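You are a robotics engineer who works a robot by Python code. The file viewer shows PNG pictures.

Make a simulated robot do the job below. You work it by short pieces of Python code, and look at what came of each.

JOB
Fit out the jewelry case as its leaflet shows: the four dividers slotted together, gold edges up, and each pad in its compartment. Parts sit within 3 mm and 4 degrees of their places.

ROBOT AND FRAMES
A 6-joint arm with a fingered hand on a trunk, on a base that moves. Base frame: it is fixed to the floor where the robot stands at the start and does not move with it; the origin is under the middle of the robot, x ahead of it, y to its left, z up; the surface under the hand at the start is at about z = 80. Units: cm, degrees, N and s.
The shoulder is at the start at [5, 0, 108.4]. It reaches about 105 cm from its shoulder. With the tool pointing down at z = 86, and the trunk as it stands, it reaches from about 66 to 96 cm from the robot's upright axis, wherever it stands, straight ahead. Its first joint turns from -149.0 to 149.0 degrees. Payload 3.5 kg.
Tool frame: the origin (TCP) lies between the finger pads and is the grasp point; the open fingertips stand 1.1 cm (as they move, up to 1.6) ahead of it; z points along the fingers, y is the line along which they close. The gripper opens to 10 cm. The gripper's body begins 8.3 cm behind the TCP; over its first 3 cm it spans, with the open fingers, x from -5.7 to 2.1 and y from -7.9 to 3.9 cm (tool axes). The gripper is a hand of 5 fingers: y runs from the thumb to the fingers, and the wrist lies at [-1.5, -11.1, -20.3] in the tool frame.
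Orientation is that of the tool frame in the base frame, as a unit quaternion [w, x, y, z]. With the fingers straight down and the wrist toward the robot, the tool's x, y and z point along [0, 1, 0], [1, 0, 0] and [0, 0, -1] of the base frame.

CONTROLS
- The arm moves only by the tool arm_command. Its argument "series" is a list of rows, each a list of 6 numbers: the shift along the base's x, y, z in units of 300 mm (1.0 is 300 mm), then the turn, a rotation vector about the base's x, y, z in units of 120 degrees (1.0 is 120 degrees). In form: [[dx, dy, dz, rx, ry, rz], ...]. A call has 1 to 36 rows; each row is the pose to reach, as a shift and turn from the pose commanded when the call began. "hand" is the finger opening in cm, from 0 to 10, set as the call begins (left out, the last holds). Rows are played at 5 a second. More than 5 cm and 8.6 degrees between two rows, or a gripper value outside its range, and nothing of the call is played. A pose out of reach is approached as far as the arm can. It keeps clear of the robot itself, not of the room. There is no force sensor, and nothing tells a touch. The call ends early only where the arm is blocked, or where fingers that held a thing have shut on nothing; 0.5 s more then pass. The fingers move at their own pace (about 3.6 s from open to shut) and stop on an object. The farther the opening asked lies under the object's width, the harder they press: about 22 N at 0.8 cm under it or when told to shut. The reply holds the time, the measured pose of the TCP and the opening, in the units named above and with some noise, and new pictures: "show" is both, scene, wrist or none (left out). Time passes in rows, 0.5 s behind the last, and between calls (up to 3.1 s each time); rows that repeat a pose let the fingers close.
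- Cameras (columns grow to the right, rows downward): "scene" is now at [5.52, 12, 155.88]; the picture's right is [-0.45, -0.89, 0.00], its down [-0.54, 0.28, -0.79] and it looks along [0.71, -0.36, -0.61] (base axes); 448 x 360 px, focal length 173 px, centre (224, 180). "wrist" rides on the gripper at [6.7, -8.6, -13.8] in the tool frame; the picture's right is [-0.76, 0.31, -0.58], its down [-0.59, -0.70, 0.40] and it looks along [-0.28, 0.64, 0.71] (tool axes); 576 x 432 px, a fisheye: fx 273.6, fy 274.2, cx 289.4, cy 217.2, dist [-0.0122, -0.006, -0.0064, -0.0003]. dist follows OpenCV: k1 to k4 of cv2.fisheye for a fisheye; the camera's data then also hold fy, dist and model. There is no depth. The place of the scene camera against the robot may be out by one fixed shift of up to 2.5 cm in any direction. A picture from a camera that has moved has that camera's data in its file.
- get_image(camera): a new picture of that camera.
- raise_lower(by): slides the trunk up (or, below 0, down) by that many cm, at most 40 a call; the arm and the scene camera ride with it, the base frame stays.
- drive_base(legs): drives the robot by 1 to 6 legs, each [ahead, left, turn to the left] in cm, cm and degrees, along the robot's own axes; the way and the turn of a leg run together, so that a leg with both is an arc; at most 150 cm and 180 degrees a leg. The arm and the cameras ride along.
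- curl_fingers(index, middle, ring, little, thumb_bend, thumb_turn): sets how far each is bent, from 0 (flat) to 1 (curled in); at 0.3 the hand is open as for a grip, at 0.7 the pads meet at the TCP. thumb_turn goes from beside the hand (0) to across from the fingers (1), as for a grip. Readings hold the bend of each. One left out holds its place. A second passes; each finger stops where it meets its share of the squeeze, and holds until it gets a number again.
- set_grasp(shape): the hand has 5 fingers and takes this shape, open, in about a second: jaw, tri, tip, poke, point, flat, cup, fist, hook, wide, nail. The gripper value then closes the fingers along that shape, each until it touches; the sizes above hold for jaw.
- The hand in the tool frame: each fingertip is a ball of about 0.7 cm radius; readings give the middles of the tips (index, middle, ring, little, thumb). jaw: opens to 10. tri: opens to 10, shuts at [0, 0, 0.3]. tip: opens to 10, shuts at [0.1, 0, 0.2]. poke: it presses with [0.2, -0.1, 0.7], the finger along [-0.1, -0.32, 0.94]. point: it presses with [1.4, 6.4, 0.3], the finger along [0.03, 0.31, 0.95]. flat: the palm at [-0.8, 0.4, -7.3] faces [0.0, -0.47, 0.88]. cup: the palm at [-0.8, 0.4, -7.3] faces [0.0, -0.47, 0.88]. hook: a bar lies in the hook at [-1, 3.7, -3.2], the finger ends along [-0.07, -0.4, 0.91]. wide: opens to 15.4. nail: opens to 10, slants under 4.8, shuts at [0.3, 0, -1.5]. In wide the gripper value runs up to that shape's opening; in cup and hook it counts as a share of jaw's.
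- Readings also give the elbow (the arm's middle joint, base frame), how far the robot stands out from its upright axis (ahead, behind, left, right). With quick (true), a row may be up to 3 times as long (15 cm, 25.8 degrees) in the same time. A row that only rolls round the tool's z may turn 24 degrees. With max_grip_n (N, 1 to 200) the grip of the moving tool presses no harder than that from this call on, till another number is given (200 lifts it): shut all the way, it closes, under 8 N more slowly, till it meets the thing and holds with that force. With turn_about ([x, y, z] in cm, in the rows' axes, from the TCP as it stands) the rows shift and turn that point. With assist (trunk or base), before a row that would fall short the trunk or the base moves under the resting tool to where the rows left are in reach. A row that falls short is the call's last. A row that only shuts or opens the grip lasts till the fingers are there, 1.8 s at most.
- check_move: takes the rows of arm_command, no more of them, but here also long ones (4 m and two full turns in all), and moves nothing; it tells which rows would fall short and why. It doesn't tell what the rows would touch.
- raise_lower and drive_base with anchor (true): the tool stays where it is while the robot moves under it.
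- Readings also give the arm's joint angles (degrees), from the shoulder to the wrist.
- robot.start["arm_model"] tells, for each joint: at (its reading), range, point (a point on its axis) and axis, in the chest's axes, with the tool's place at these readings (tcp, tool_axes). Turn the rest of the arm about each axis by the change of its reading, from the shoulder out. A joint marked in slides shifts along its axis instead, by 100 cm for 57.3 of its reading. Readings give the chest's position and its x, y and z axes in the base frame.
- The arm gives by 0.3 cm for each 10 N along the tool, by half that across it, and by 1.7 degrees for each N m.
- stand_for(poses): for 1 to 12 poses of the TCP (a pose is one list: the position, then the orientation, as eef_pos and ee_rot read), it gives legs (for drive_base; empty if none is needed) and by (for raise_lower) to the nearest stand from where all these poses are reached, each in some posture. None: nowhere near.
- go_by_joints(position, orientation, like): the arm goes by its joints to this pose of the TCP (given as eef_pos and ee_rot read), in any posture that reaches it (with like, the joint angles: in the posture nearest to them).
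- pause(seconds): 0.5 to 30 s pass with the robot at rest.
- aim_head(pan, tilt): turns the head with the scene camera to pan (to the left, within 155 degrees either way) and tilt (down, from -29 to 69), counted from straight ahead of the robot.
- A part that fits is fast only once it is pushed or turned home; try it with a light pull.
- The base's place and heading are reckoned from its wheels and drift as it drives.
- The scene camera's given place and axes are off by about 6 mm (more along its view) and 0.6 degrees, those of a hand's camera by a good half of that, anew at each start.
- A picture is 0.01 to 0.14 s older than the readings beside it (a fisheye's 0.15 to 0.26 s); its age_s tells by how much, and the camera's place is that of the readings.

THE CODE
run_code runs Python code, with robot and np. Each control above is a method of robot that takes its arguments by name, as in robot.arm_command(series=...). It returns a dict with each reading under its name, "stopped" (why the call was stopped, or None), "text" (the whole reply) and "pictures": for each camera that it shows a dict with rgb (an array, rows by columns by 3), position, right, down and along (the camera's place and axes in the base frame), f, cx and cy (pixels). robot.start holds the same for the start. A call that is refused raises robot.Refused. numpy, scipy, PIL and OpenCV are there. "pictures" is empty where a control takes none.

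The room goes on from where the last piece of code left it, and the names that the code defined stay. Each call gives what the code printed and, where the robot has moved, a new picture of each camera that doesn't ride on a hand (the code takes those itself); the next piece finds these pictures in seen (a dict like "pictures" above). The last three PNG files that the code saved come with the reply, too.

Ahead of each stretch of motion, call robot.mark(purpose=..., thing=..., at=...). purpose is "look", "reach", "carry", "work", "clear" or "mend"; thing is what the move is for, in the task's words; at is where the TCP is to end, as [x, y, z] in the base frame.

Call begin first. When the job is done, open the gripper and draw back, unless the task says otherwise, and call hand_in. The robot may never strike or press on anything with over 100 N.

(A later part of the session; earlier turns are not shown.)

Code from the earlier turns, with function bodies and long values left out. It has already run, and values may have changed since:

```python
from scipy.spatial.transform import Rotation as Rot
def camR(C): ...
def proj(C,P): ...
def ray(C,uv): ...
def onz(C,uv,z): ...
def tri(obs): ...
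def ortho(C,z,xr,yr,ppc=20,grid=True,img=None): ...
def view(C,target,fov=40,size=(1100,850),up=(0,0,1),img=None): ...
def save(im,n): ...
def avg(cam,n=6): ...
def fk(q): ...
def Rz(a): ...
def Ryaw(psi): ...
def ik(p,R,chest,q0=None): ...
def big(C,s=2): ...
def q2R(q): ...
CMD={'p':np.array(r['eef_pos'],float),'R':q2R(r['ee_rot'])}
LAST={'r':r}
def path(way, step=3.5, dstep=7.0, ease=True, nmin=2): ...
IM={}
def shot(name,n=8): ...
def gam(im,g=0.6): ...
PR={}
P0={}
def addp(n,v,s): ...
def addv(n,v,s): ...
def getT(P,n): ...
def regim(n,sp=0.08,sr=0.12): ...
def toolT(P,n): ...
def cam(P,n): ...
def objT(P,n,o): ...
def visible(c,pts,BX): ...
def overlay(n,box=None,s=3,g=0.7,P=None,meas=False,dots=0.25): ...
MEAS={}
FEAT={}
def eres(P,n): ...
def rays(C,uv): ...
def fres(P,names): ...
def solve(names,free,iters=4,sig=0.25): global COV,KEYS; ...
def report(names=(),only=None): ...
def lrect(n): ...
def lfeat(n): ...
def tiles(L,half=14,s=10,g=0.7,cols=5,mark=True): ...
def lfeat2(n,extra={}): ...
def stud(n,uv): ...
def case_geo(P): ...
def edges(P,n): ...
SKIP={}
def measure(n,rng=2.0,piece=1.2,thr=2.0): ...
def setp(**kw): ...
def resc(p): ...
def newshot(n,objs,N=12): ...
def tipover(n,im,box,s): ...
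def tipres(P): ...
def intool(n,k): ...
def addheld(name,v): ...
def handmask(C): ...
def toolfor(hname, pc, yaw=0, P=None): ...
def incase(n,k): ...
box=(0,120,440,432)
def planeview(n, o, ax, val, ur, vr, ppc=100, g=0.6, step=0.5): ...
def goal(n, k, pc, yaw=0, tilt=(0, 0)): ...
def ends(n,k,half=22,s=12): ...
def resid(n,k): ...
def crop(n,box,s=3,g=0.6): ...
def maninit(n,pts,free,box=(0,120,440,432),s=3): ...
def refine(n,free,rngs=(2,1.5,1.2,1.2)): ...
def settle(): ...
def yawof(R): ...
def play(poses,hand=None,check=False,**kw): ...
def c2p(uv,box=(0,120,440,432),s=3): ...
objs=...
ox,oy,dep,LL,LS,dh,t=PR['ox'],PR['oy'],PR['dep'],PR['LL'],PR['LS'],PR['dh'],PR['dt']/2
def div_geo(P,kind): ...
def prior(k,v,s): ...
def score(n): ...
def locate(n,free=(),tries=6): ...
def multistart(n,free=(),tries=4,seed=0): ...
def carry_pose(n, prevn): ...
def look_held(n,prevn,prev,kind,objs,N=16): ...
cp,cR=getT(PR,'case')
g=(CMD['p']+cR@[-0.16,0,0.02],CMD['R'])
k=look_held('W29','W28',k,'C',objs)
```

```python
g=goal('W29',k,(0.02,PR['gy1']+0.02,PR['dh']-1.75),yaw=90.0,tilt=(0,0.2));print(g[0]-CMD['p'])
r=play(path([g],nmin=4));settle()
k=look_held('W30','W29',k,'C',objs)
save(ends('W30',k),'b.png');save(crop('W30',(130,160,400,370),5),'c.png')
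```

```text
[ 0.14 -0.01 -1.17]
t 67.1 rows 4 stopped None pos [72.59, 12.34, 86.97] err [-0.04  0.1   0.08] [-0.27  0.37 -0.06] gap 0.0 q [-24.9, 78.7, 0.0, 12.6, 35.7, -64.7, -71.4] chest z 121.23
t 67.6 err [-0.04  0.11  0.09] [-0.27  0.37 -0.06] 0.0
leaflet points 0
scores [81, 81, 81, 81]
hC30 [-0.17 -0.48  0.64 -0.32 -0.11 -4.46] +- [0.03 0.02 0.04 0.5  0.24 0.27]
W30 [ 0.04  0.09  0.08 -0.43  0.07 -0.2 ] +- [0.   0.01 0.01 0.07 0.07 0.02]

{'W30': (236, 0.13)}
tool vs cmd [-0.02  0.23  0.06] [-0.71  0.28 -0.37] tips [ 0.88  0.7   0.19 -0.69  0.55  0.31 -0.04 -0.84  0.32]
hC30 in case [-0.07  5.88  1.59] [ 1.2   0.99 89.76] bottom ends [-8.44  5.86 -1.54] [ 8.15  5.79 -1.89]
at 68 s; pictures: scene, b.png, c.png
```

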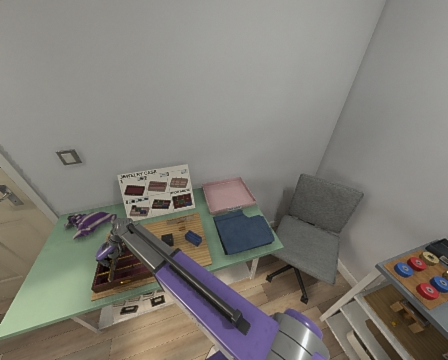

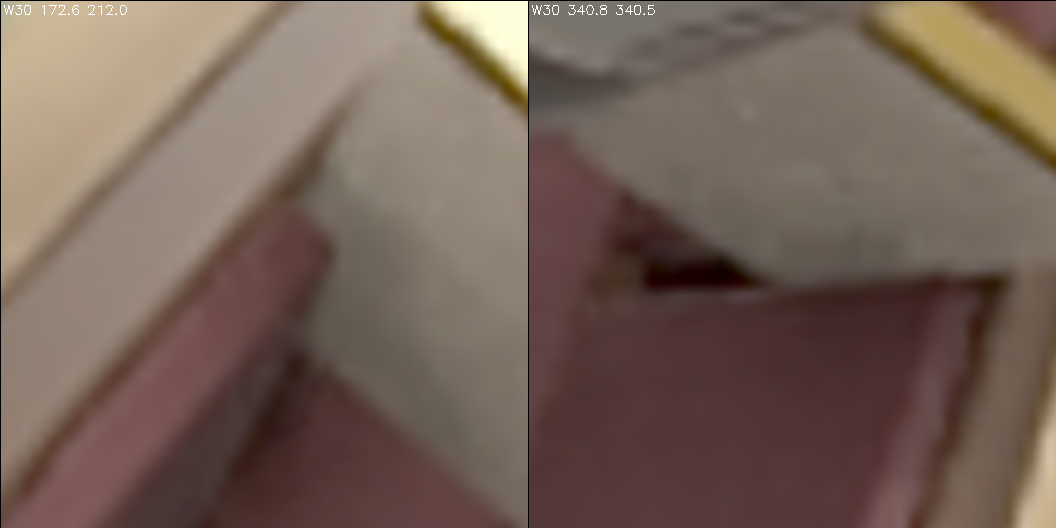

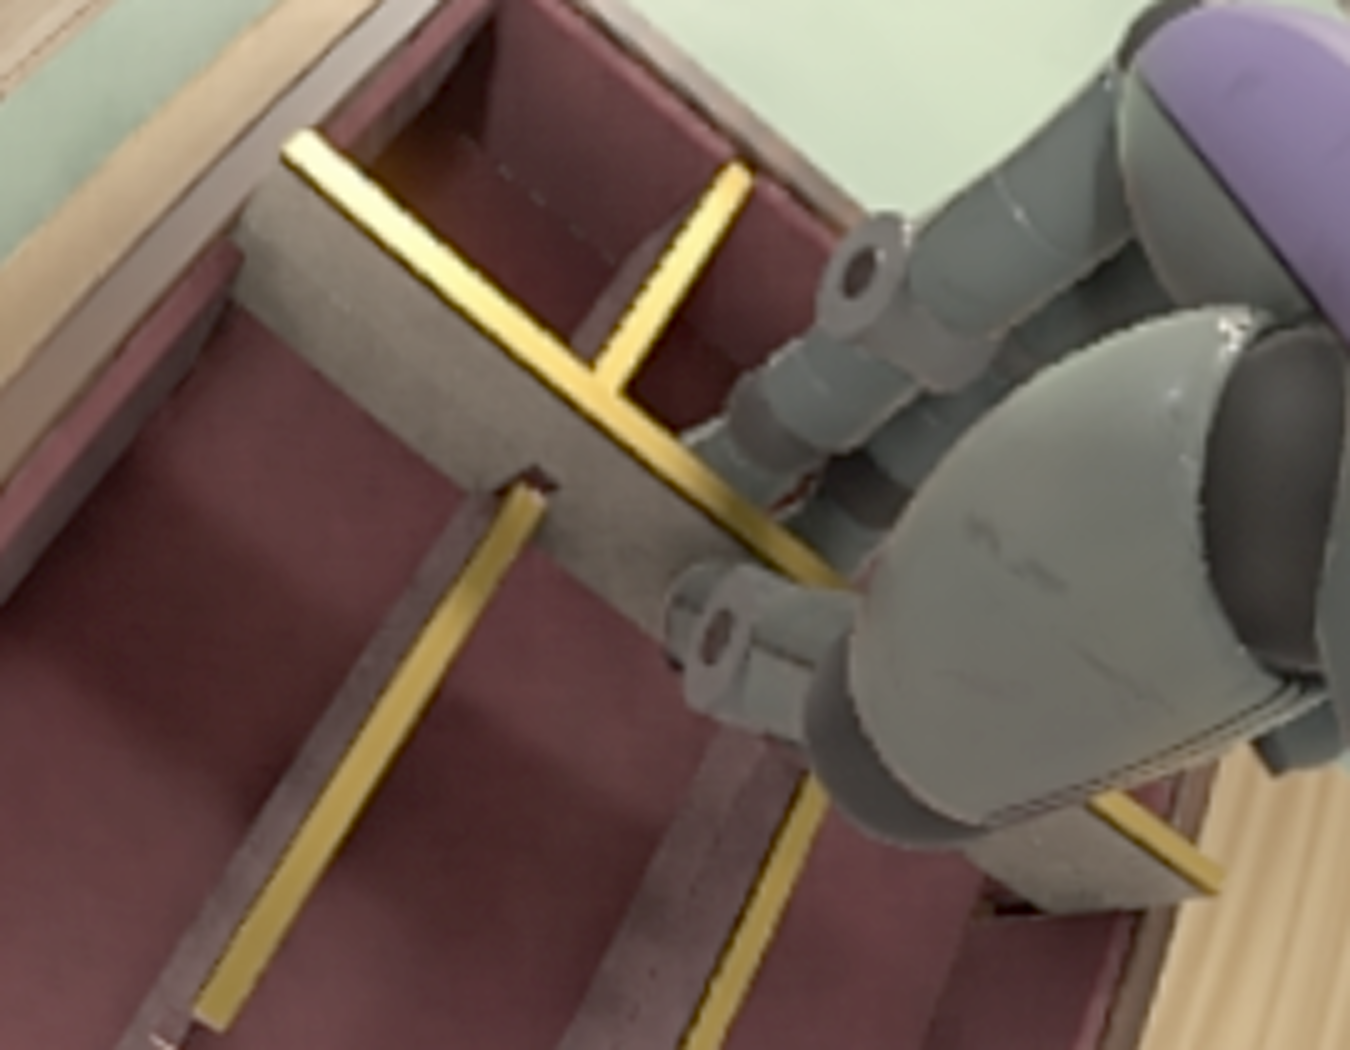

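```python
g1=goal('W30',k,(0.01,PR['gy1']+0.02,PR['dh']-1.85),yaw=90.0,tilt=(0.4,0.5))
g2=goal('W30',k,(0.01,PR['gy1']+0.02,PR['dh']-2.6),yaw=90.0,tilt=(0.4,0.5));print(g1[0]-CMD['p'])
r=play([g1,((g1[0]+g2[0])/2,g1[1]),g2]);settle()
k=look_held('W31','W30',k,'C',objs)
save(crop('W31',(130,160,400,370),5),'c.png')
```

```text
[ 0.09 -0.04 -0.14]
t 68.6 rows 3 stopped None pos [72.68, 12.24, 86.03] err [-0.04  0.05  0.03] [0.04 0.41 0.02] gap 0.0 q [-24.8, 77.7, 0.0, 12.6, 36.6, -63.5, -73.3] chest z 121.23
t 69.1 err [-0.04  0.05  0.02] [0.03 0.29 0.02] 0.0
leaflet points 0
scores [76, 76, 76, 76]
hC31 [-0.21 -0.52  0.64 -1.09 -1.11 -4.74] +- [0.03 0.03 0.04 0.83 0.24 0.45]
W31 [-0.05  0.2   0.01 -0.46 -0.02 -0.24] +- [0.   0.02 0.01 0.07 0.07 0.02]

{'W31': (230, 0.13)}
tool vs cmd [-0.08  0.2  -0.06] [-0.45  0.33 -0.13] tips [ 0.88  0.7   0.19 -0.69  0.55  0.31 -0.04 -0.84  0.32]
hC31 in case [0.   5.78 0.58] [-0.27 -0.74 89.95] bottom ends [-8.27  5.83 -2.76] [ 8.31  5.81 -2.69]
at 69 s; pictures: scene, c.png
```

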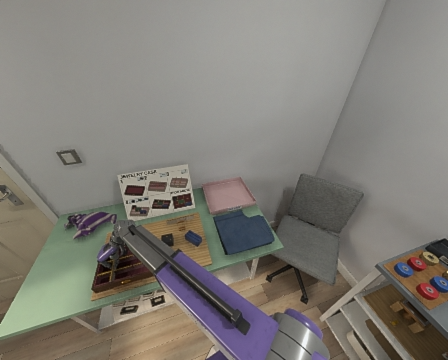

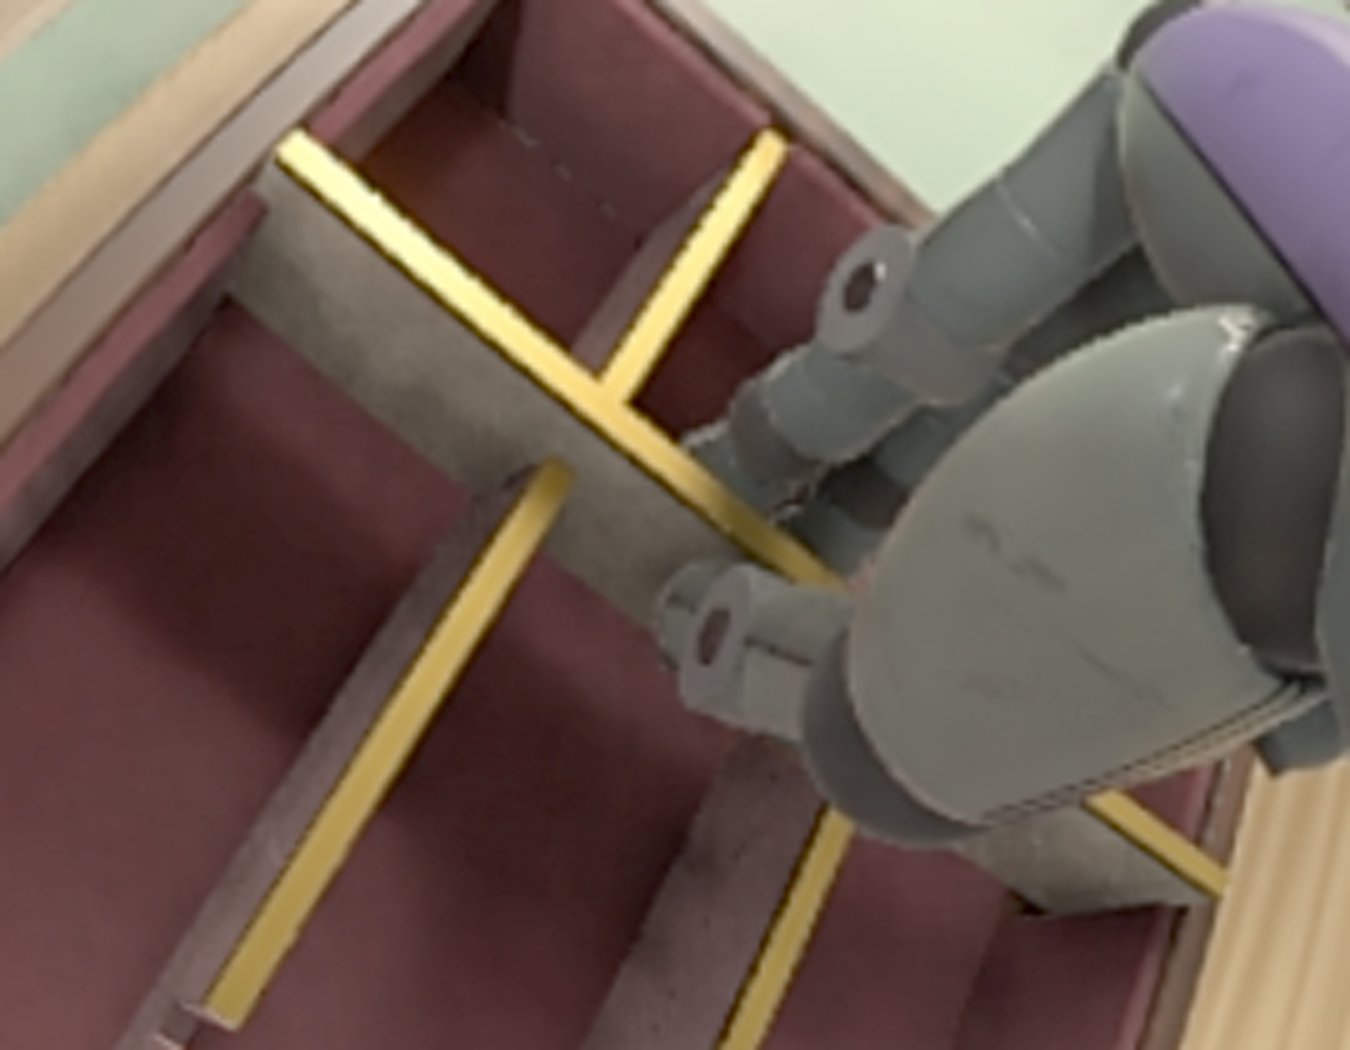

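```python
g=goal('W31',k,(0.0,PR['gy1']-0.02,PR['dh']-PR['dep']-0.1),yaw=90.0,tilt=(-0.1,-0.4));print(g[0]-CMD['p'])
r=play(path([g],nmin=4))
k=look_held('W32','W31',k,'C',objs)
save(crop('W32',box,3),'c.png')
```

```text
[-0.    0.03 -1.26]
t 70.1 rows 4 stopped None pos [72.63, 12.22, 84.88] err [-0.09 -0.    0.14] [ 0.34  0.18 -0.03] gap 0.0 q [-24.7, 76.8, 0.0, 12.8, 36.9, -62.8, -74.0] chest z 121.23
leaflet points 0
scores [79, 79, 79, 79]
hC32 [-0.21 -0.54  0.64 -1.24 -1.18 -4.74] +- [0.03 0.05 0.04 0.54 0.25 0.3 ]
W32 [-0.07  0.15 -0.05 -0.42  0.07 -0.16] +- [0.   0.01 0.01 0.06 0.06 0.02]

{'W32': (238, 0.13)}
tool vs cmd [-0.06  0.17  0.14] [-0.1   0.14 -0.17] tips [ 0.88  0.7   0.19 -0.69  0.55  0.31  0.05 -0.78  0.3 ]
hC32 in case [ 0.04  5.77 -0.48] [-0.38 -0.85 89.97] bottom ends [-8.23  5.82 -3.83] [ 8.35  5.81 -3.72]
at 70 s; pictures: scene, c.png
```

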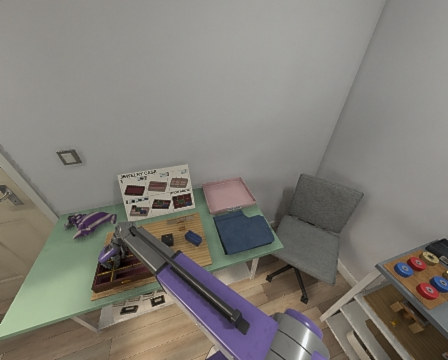

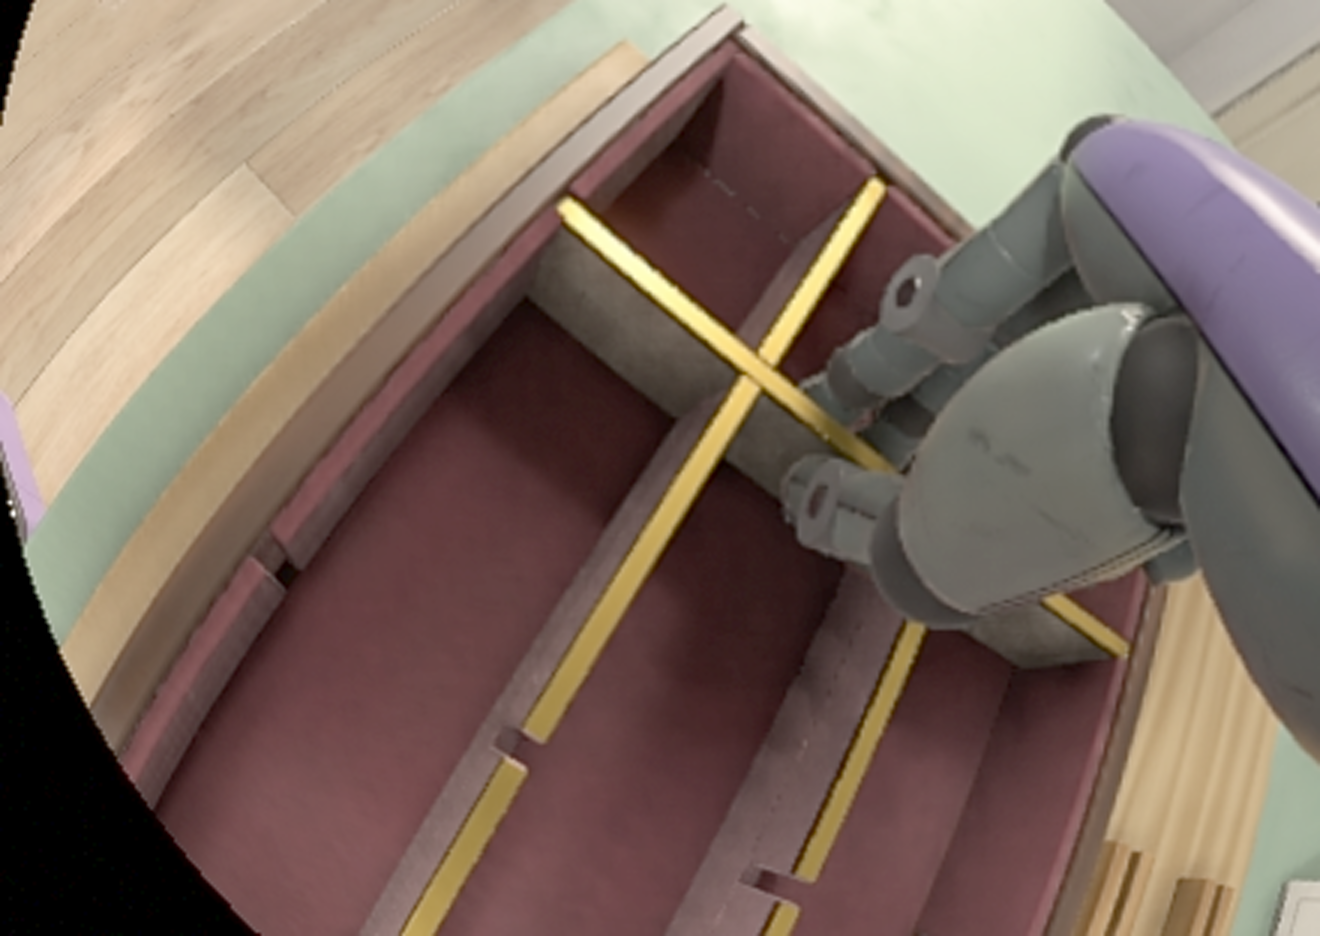

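```python
addv('Cin',[0,PR['gy1'],PR['dh']-PR['dep'],0,0,90],[.05,.05,.1,.1,.7,.2])
pD,RD=getT(PR,'D');gD=pD+RD@[0.1,-0.05,-0.62];print(gD)
robot.mark(purpose='clear',thing='near short divider',at=[float(x) for x in CMD['p']+[0,0,3.5]])
r=play([(CMD['p'],CMD['R'])],hand=2.4)
robot.mark(purpose='reach',thing='far short divider',at=[float(x) for x in gD])
p0=CMD['p'].copy();y0=yawof(CMD['R']);y1=-9.25;print(y0)
way=[(p0+[0,0,3.0],CMD['R'])]
for f in (0.2,0.5,0.85):
    p=p0+(gD-p0)*f;p[2]=90;way.append((p,Ryaw(y0+(y1-y0)*f)))
way+=[(gD+[0,0,3.2],Ryaw(y1)),(gD,Ryaw(y1))]
poses=path(way,step=2.6,dstep=7.8)
ck=play(poses,check=True);print(ck['text'])
if ck['text'].startswith('every row'):
    r=play(poses);settle()
    objs=[('case','case','w'),('Ain','A','case'),('Bin','B','case'),('Cin','C','case')]
    newshot('W33',objs+[('D','D','w')]);regim('W33',0.15,0.2);locate('W33',tries=1);print(intool('W33','D'));save(overlay('W33',box,3),'a.png')
```

```text
[ 87.66 -23.62  84.01]
t 71.9 rows 1 stopped None pos [72.67, 12.33, 84.82] err [-0.05  0.11  0.08] [0.   0.31 0.09] gap 2.34 q [-24.8, 76.8, 0.0, 12.9, 36.5, -63.1, -73.6] chest z 121.23
85.55743192574417
every row is in reach
fingertips at the last pose, as now bent (base frame): [[89.6, -23.1, 83.6], [89.4, -24.7, 83.6], [85.6, -25.7, 88.1], [85.5, -26.6, 89.0], [85.7, -23.2, 83.7]]
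t 76.3 rows 20 stopped None pos [87.59, -23.43, 84.0] err [-0.07  0.19 -0.01] [ 0.24 -0.1  -0.08] gap 2.34 q [-4.0, 75.4, 0.0, 11.1, -12.2, -39.6, 20.1] chest z 121.26
t 76.8 err [-0.08  0.19  0.01] [ 0.07 -0.09 -0.08] 2.34
leaflet points 23
scores [6, 6]
W33 [-0.02  0.09 -0.01  0.03 -0.08  0.08] +- [0.02 0.02 0.03 0.07 0.07 0.09]

{'W33': (36, 0.3)}
tool vs cmd [ 0.01  0.3  -0.05] [ 0.1  -0.17 -0.02] tips [ 0.73  1.81  0.45 -0.81  1.88  0.39 -0.03 -1.94  0.28]
[-0.06 -0.24  0.67 -0.13  0.15 -0.01]
at 77 s; pictures: scene, a.png
```

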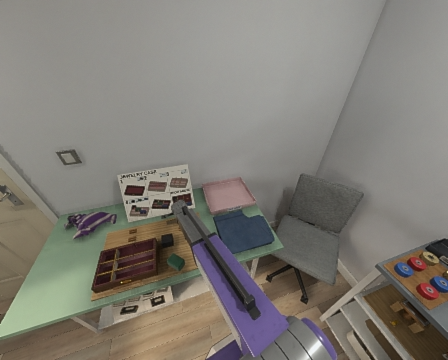

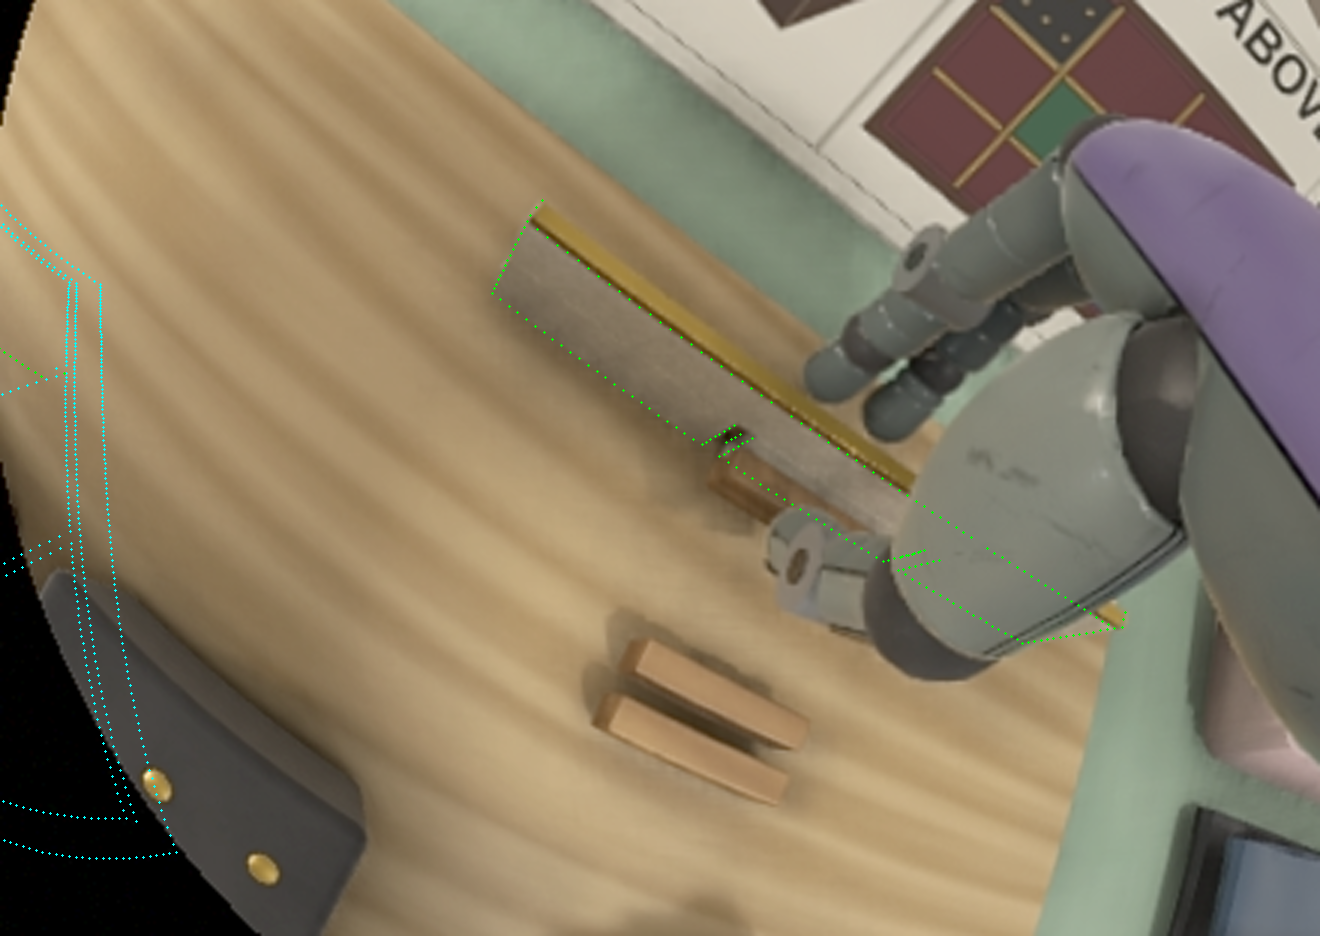

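```python
_proj=proj
def proj(C,P):
    uv=_proj(C,P);P=np.asarray(P,float)
    if C.get('model')=='fisheye':
        bad=((P-C['position'])@C['along'])<0.05*np.linalg.norm(P-C['position'],axis=-1)
        uv=np.where(np.asarray(bad)[...,None],-500.,uv)
    return uv
locate('W33',tries=1);v=intool('W33','D');print(v)
r=play([(CMD['p']+RD@[0,-0.3,0],CMD['R'])]*2,hand=0,max_grip_n=14);print(r['fingertips'])
```

```text
scores [4, 4]
W33 [-0.01  0.09 -0.03 -0.   -0.16  0.04] +- [0.03 0.03 0.04 0.1  0.13 0.11]

{'W33': (19, 0.08)}
tool vs cmd [ 0.03  0.3  -0.07] [ 0.06 -0.25 -0.05] tips [ 0.73  1.81  0.45 -0.81  1.88  0.39 -0.03 -1.94  0.28]
[-0.07 -0.25  0.69 -0.11  0.23  0.02]
t 77.7 rows 2 stopped None pos [87.54, -23.69, 84.05] err [-0.07  0.23  0.04] [ 0.24 -0.1  -0.08] gap 0.99 q [-3.7, 75.5, 0.0, 11.0, -11.9, -39.6, 19.6] chest z 121.26
[[0.95, 1.17, 0.28], [-0.78, 0.96, 0.38], [-2.32, -1.69, -4.1], [-3.31, -1.58, -4.86], [-0.03, -1.09, 0.35]]
at 78 s; pictures: scene
```

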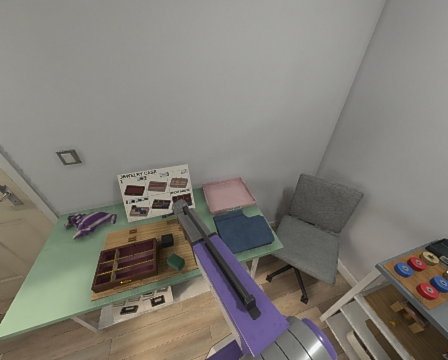

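```python
settle();print(LAST['r']['fingertips'])
assert LAST['r']['finger_gap']<0.6
v[0]=-0.14;v[1]=0.03;addheld('hD33',v)
pT,RT=toolfor('hD33',(0,PR['gy2'],PR['dh']+0.55),yaw=-90);print(pT)
p0=CMD['p'].copy();R_=CMD['R'];tot=-90
way=[(p0+[0,0,2.0],R_),(p0+[-0.5,0.8,6.0],R_)]
for f,ff in [(0.15,0.22),(0.48,0.55),(0.85,0.88)]:
    p=p0+(pT-p0)*ff;p[2]=91.3 if f<0.8 else 90.6;way.append((p,Rz(tot*f)@R_))
way.append((pT,Rz(tot)@R_))
poses=path(way,step=2.5,dstep=7.5);print(len(poses))
ck=play(poses,check=True);print(ck['text'])
if ck['text'].startswith('every row'):
    robot.mark(purpose='carry',thing='far short divider',at=[float(pT[0]),float(pT[1]),84.8])
    r=play(poses);print(r['fingertips']);settle()
    addv('hD34',v,[.1,.08,.06,.8,2,4]);newshot('W34',objs+[('hD34','D','tool')],16);regim('W34',0.25,0.3)
    multistart('W34',['hD34'],4)
    save(overlay('W34',box,3),'a.png');save(crop('W34',box),'b.png')
```

```text
t 78.3 err [-0.07  0.23  0.02] [ 0.07 -0.09 -0.08] 0.36
[[0.87, 0.77, 0.14], [-0.79, 0.83, 0.4], [-2.32, -1.69, -4.1], [-3.31, -1.58, -4.86], [-0.07, -1.0, 0.35]]
[71.74  3.77 89.17]
17
every row is in reach
fingertips at the last pose, as now bent (base frame): [[72.5, 2.9, 89.0], [70.8, 3.2, 88.8], [69.7, 5.9, 93.3], [68.7, 5.9, 94.1], [71.9, 4.8, 88.9]]
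t 82.1 rows 17 stopped None pos [71.58, 3.78, 89.18] err [-0.16  0.01  0.01] [-0.47 -0.08 -0.04] gap 0.16 q [-35.3, 81.0, 0.0, 15.5, -27.1, -107.0, 132.4] chest z 121.31
[[0.76, 0.63, 0.16], [-0.88, 0.56, 0.3], [-2.28, -2.04, -5.5], [-3.19, -1.8, -6.18], [0.03, -0.77, 0.23]]
t 82.6 err [-0.16 -0.01  0.02] [-0.34  0.03  0.07] 0.16
leaflet points 2
scores [83, 83, 83, 83, 83]
at 83 s; pictures: scene, a.png, b.png
```

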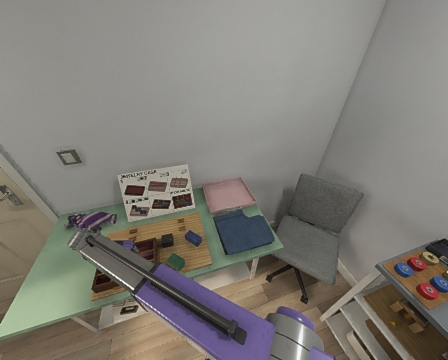

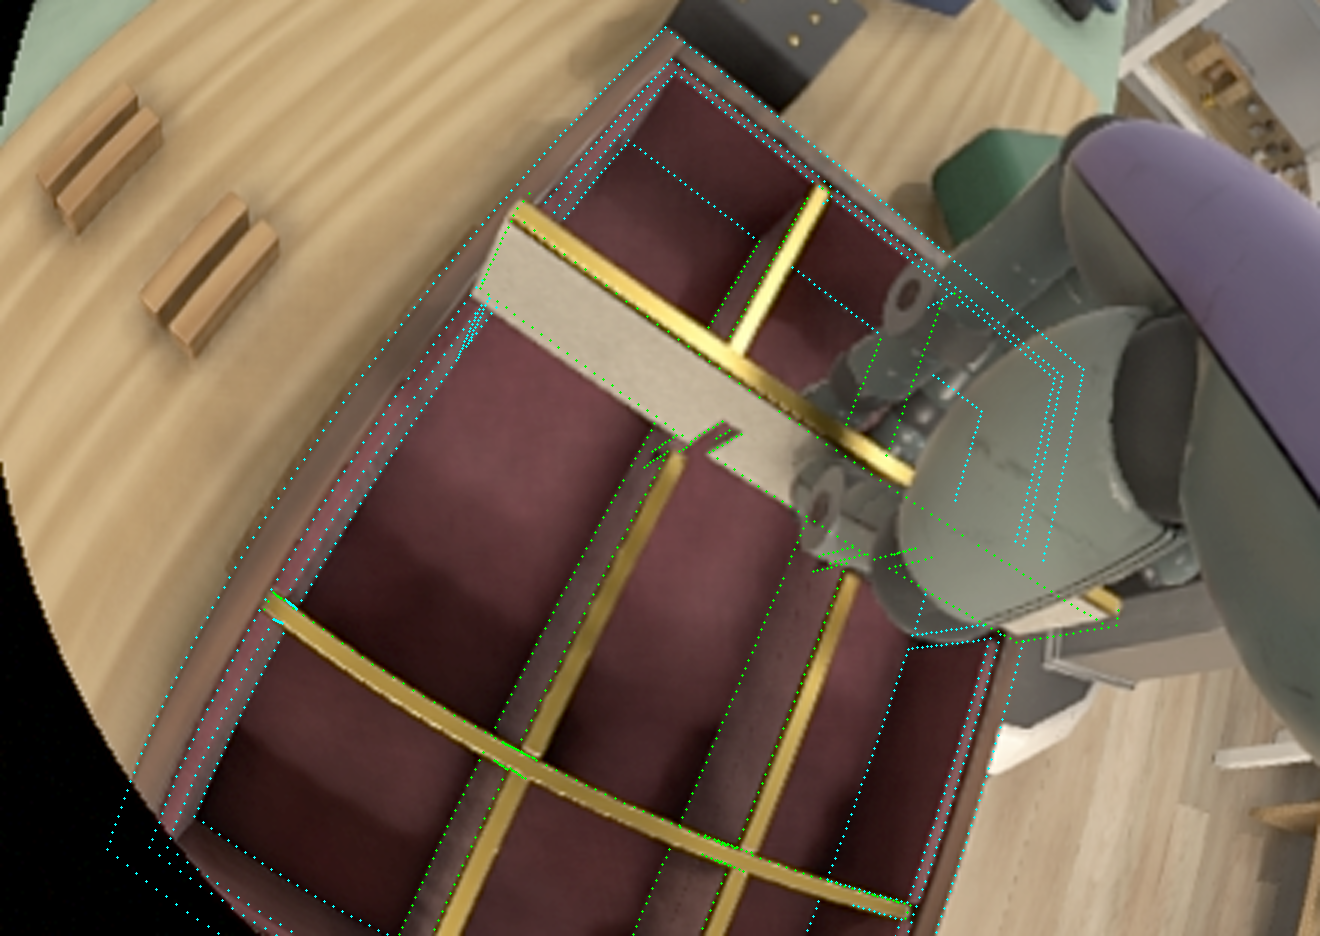

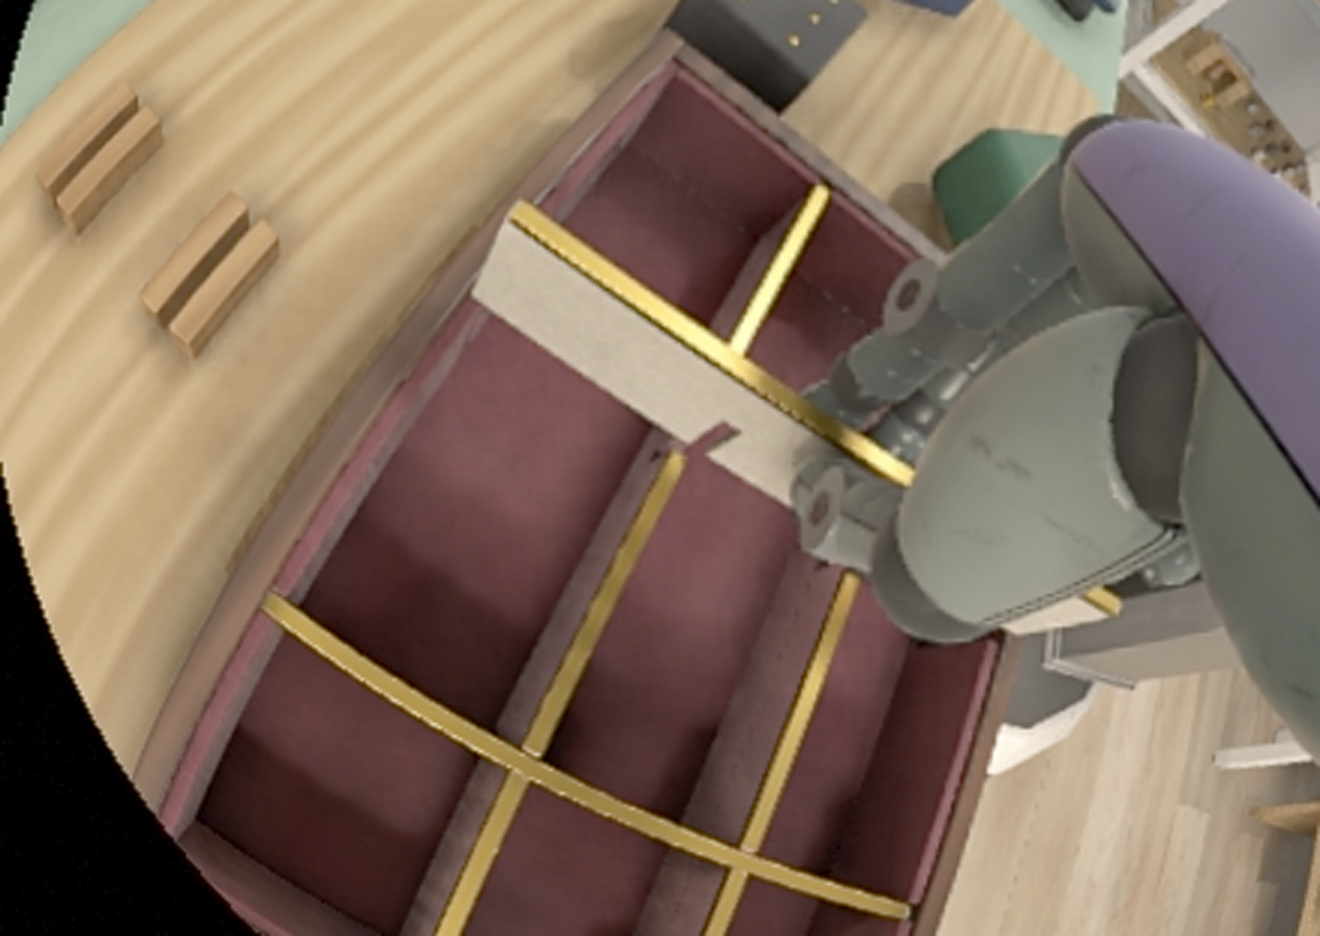

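```python
SKIP['W34']=('Cin',)
locate('W34',['hD34'],tries=0);incase('W34','hD34');resid('W34','hD34')
solve(['W34'],['Ain','Bin']);report()
save(overlay('W34',box,3),'a.png');save(planeview('W34','hD34',0,-t,(9,-9),(0.9,-3.9),70),'b.png')
```

```text
scores [75]
hD34 [-0.13  0.1   0.75 -0.13  1.61  1.65] +- [0.02 0.02 0.04 0.32 0.22 0.16]
W34 [-0.23 -0.15 -0.    0.31 -0.17 -0.16] +- [0.01 0.02 0.01 0.07 0.08 0.02]

{'W34': (272, 0.15)}
tool vs cmd [-0.11 -0.01  0.  ] [ 0.03 -0.17 -0.12] tips [ 0.76  0.63  0.16 -0.88  0.56  0.3   0.03 -0.77  0.23]
hD34 in case [-0.03 -2.63  3.92] [ -0.01   1.77 -88.38] bottom ends [ 8.25 -2.3   0.62] [-8.33 -2.76  0.62]
(126, 'dgold-1') [0.05]
(129, 'dbot') [-0.03, -0.04]
(130, 'dgold-1') [0.07, 0.02, 0.07, 0.09, 0.05, -0.01, -0.01]
(131, 'dbot') [0.02, 0.07, -0.01, -0.01, -0.0, -0.01, 0.02]
(132, 'dend-1-1') [0.08, 0.2, -0.2, -0.05]
(133, 'dend-1+1') [-0.23, 0.03, -0.15, 0.04]
(136, 'dslot') [-0.09, 0.08]
(137, 'dslot') [-0.3, -0.04]
(148, 'dslot') [-0.64]
(150, 'gend') [0.13]
(151, 'gend') [-0.44]
Ain [ 2.24  0.   -0.59 -0.    0.43  0.13] +- [0.02 0.04 0.08 0.1  0.15 0.04]
Bin [ -3.28  -0.02  -0.63  -0.02   0.02 180.14] +- [0.04 0.02 0.07 0.1  0.23 0.11]

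{}
at 83 s; pictures: a.png, b.png
```

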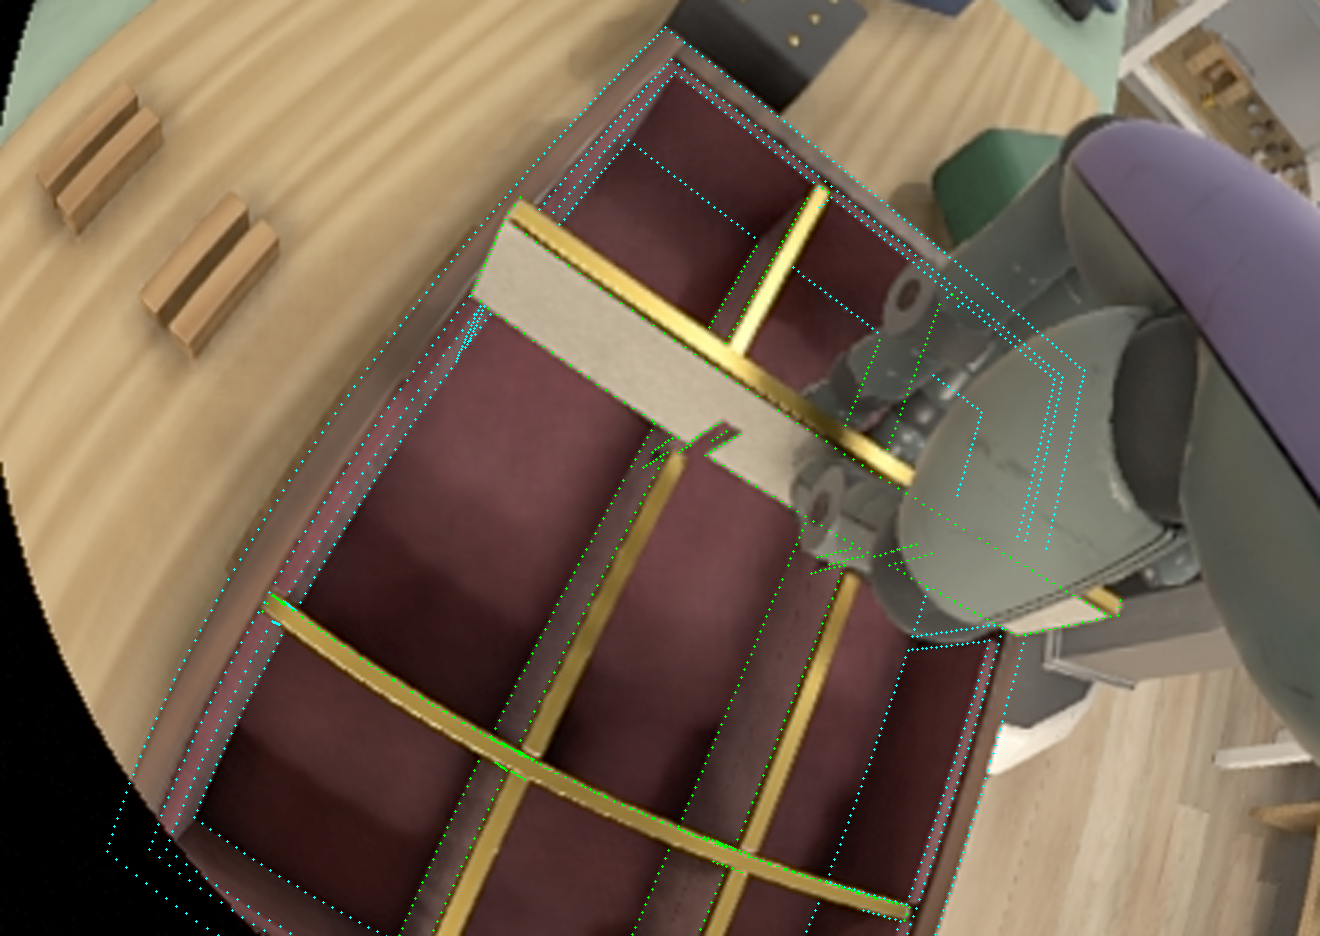

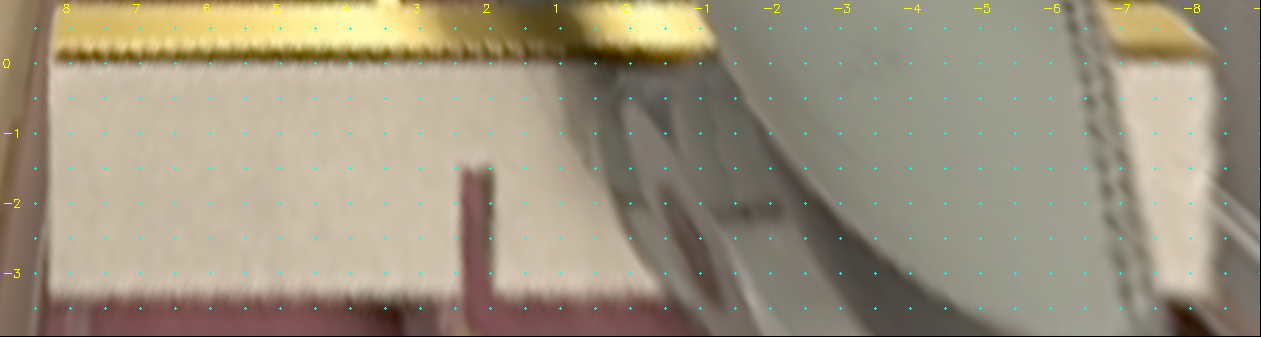

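```python
_lh=look_held
def look_held(n,*a,**kw):
    SKIP[n]=('Cin',);return _lh(n,*a,**kw)
g=goal('W34','hD34',(0.03,PR['gy2']-0.02,PR['dh']+0.08),yaw=-90,tilt=(0,0.4));print(g[0]-CMD['p'])
r=play(path([g],nmin=3));settle()
k=look_held('W35','W34','hD34','D',objs)
save(ends('W35',k),'b.png');save(crop('W35',(130,160,400,370),5),'c.png')
```

```text
[ 0.06  0.   -0.53]
t 83.4 rows 3 stopped None pos [71.59, 3.92, 88.65] err [-0.21  0.15  0.02] [-0.01  0.03  0.2 ] gap 0.16 q [-35.3, 80.6, 0.0, 15.8, -27.1, -108.0, 133.7] chest z 121.31
t 83.9 err [-0.21  0.15  0.04] [-0.01  0.03  0.2 ] 0.11
leaflet points 2
scores [77, 77, 77, 77]
hD35 [-0.13  0.1   0.76 -0.1   1.55  1.74] +- [0.02 0.02 0.03 0.33 0.22 0.16]
W35 [-0.08 -0.26 -0.06  0.26 -0.08 -0.27] +- [0.01 0.02 0.01 0.07 0.07 0.02]

{'W35': (268, 0.15)}
tool vs cmd [-0.15 -0.03  0.03] [ 0.32 -0.11  0.04] tips [ 0.84  0.52  0.21 -0.88  0.56  0.3  -0.08 -0.8   0.2 ]
hD35 in case [-0.01 -2.63  3.42] [ -0.08   0.62 -89.76] bottom ends [ 8.27 -2.56  0.11] [-8.31 -2.63  0.13]
at 84 s; pictures: scene, b.png, c.png
```

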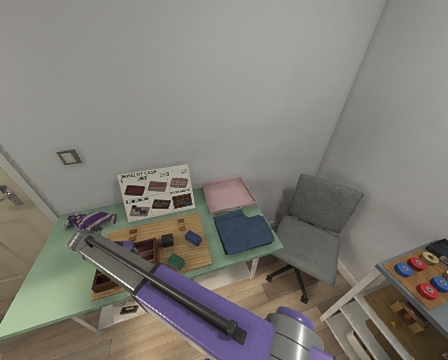

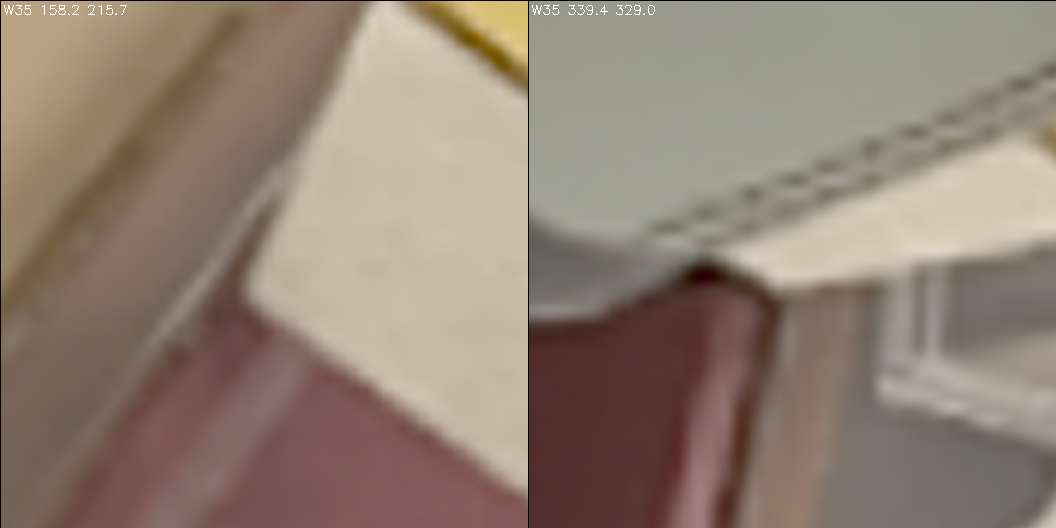

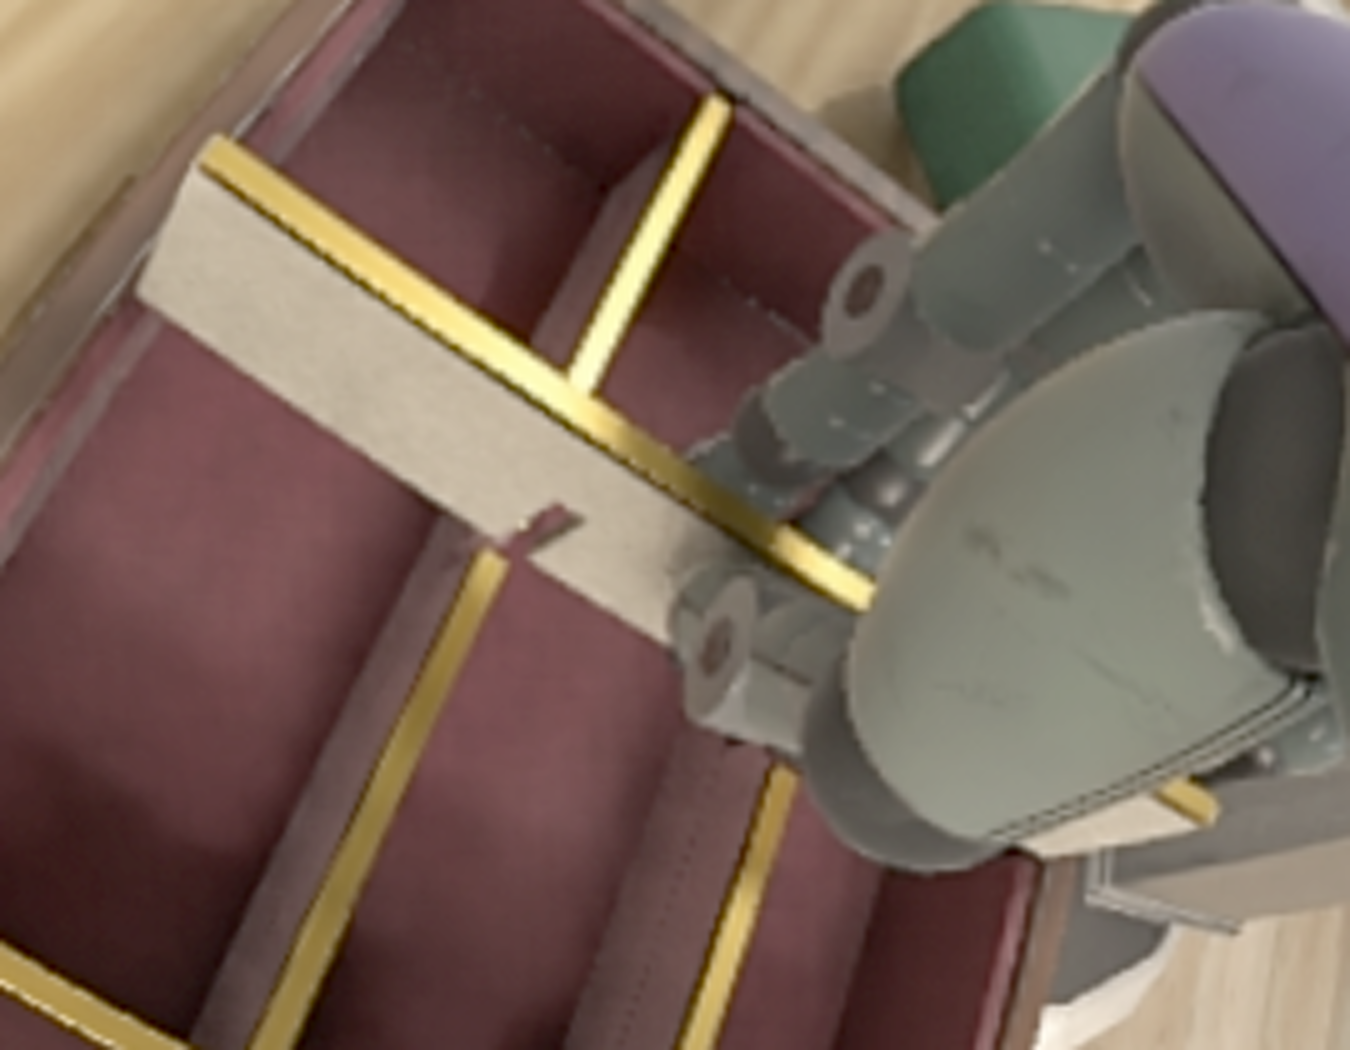

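```python
robot.mark(purpose='work',thing='far short divider (into its slots)',at=[71.8,3.8,84.7])
g=goal('W35',k,(0.06,PR['gy2']-0.03,PR['dh']-0.1),yaw=-90.05,tilt=(-0.08,0.6));print(g[0]-CMD['p'])
r=play([(g[0]+[0,0,0.17],g[1]),g]);settle()
k=look_held('W36','W35',k,'D',objs)
save(ends('W36',k),'b.png')
```

```text
[ 0.07 -0.   -0.22]
t 84.9 rows 2 stopped None pos [71.72, 3.74, 88.38] err [-0.16 -0.03 -0.03] [0.01 0.02 0.02] gap 0.1 q [-35.3, 80.4, 0.0, 16.0, -26.9, -108.0, 134.2] chest z 121.31
t 85.4 err [-0.16 -0.03 -0.03] [0.01 0.02 0.02] 0.1
leaflet points 2
scores [73, 73, 73, 73]
hD36 [-0.18  0.05  0.75  0.8   0.22  3.23] +- [0.02 0.02 0.04 0.36 0.23 0.16]
W36 [-0.24 -0.18 -0.05  0.5   0.01 -0.16] +- [0.01 0.01 0.01 0.06 0.07 0.02]

{'W36': (265, 0.17)}
tool vs cmd [-0.15 -0.07 -0.07] [ 0.53 -0.04 -0.17] tips [ 0.84  0.52  0.21 -0.88  0.56  0.3  -0.08 -0.8   0.2 ]
hD36 in case [ 0.03 -2.6   3.08] [  0.69  -0.53 -88.77] bottom ends [ 8.36 -2.46 -0.12] [-8.22 -2.81 -0.32]
at 85 s; pictures: scene, b.png
```

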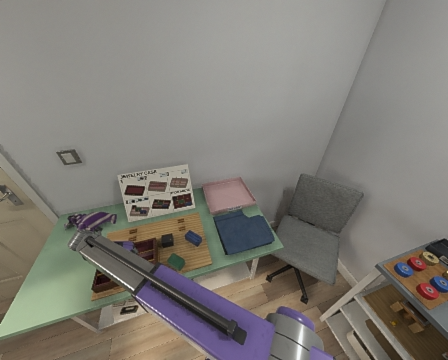

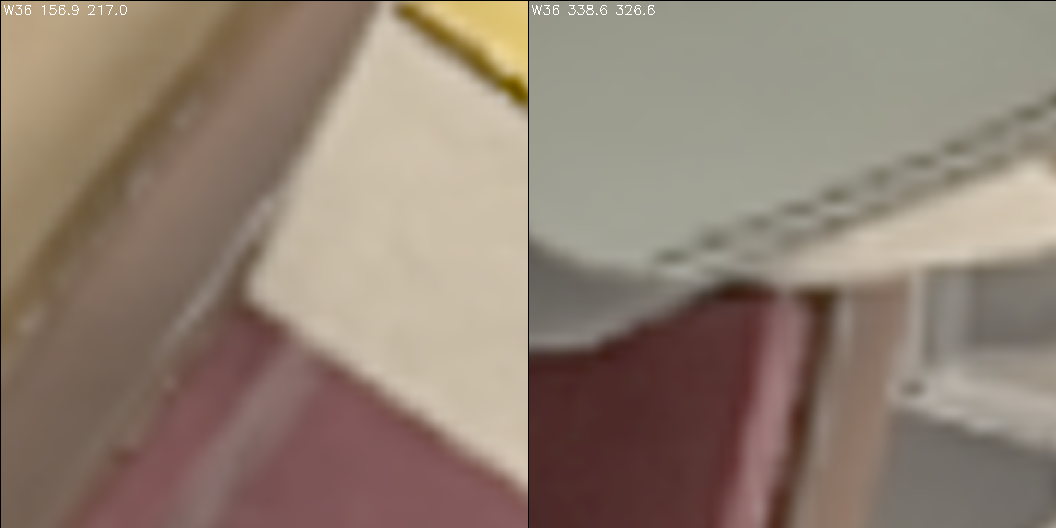

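```python
g=goal('W36',k,(0.02,PR['gy2']+0.02,3.17),yaw=-89.9,tilt=(0.5,-0.4));print(g[0]-CMD['p'])
r=play(path([g],nmin=2));settle()
k=look_held('W37','W36',k,'D',objs)
save(ends('W37',k),'b.png');save(crop('W37',(130,160,400,370),5),'c.png')
```

```text
[-0.01  0.05  0.09]
t 86.1 rows 2 stopped None pos [71.76, 3.75, 88.41] err [-0.11 -0.06 -0.09] [-0.25 -0.03  0.23] gap 0.1 q [-35.2, 80.4, 0.0, 16.1, -26.6, -108.5, 134.8] chest z 121.31
t 86.6 err [-0.02  0.06 -0.03] [-0.25 -0.03  0.23] 0.1
leaflet points 2
scores [75, 75, 75, 75]
hD37 [-0.2   0.06  0.76  0.24 -0.35  3.65] +- [0.02 0.02 0.04 0.37 0.23 0.15]
W37 [-0.17 -0.29 -0.05  0.53 -0.05 -0.11] +- [0.01 0.01 0.01 0.06 0.07 0.02]

{'W37': (258, 0.17)}
tool vs cmd [-0.09 -0.11 -0.1 ] [ 0.29 -0.13  0.16] tips [ 0.84  0.52  0.21 -0.88  0.56  0.3  -0.08 -0.8   0.2 ]
hD37 in case [ 0.09 -2.58  3.14] [  0.04  -1.19 -89.15] bottom ends [ 8.38 -2.52 -0.15] [-8.2  -2.77 -0.16]
at 87 s; pictures: scene, b.png, c.png
```

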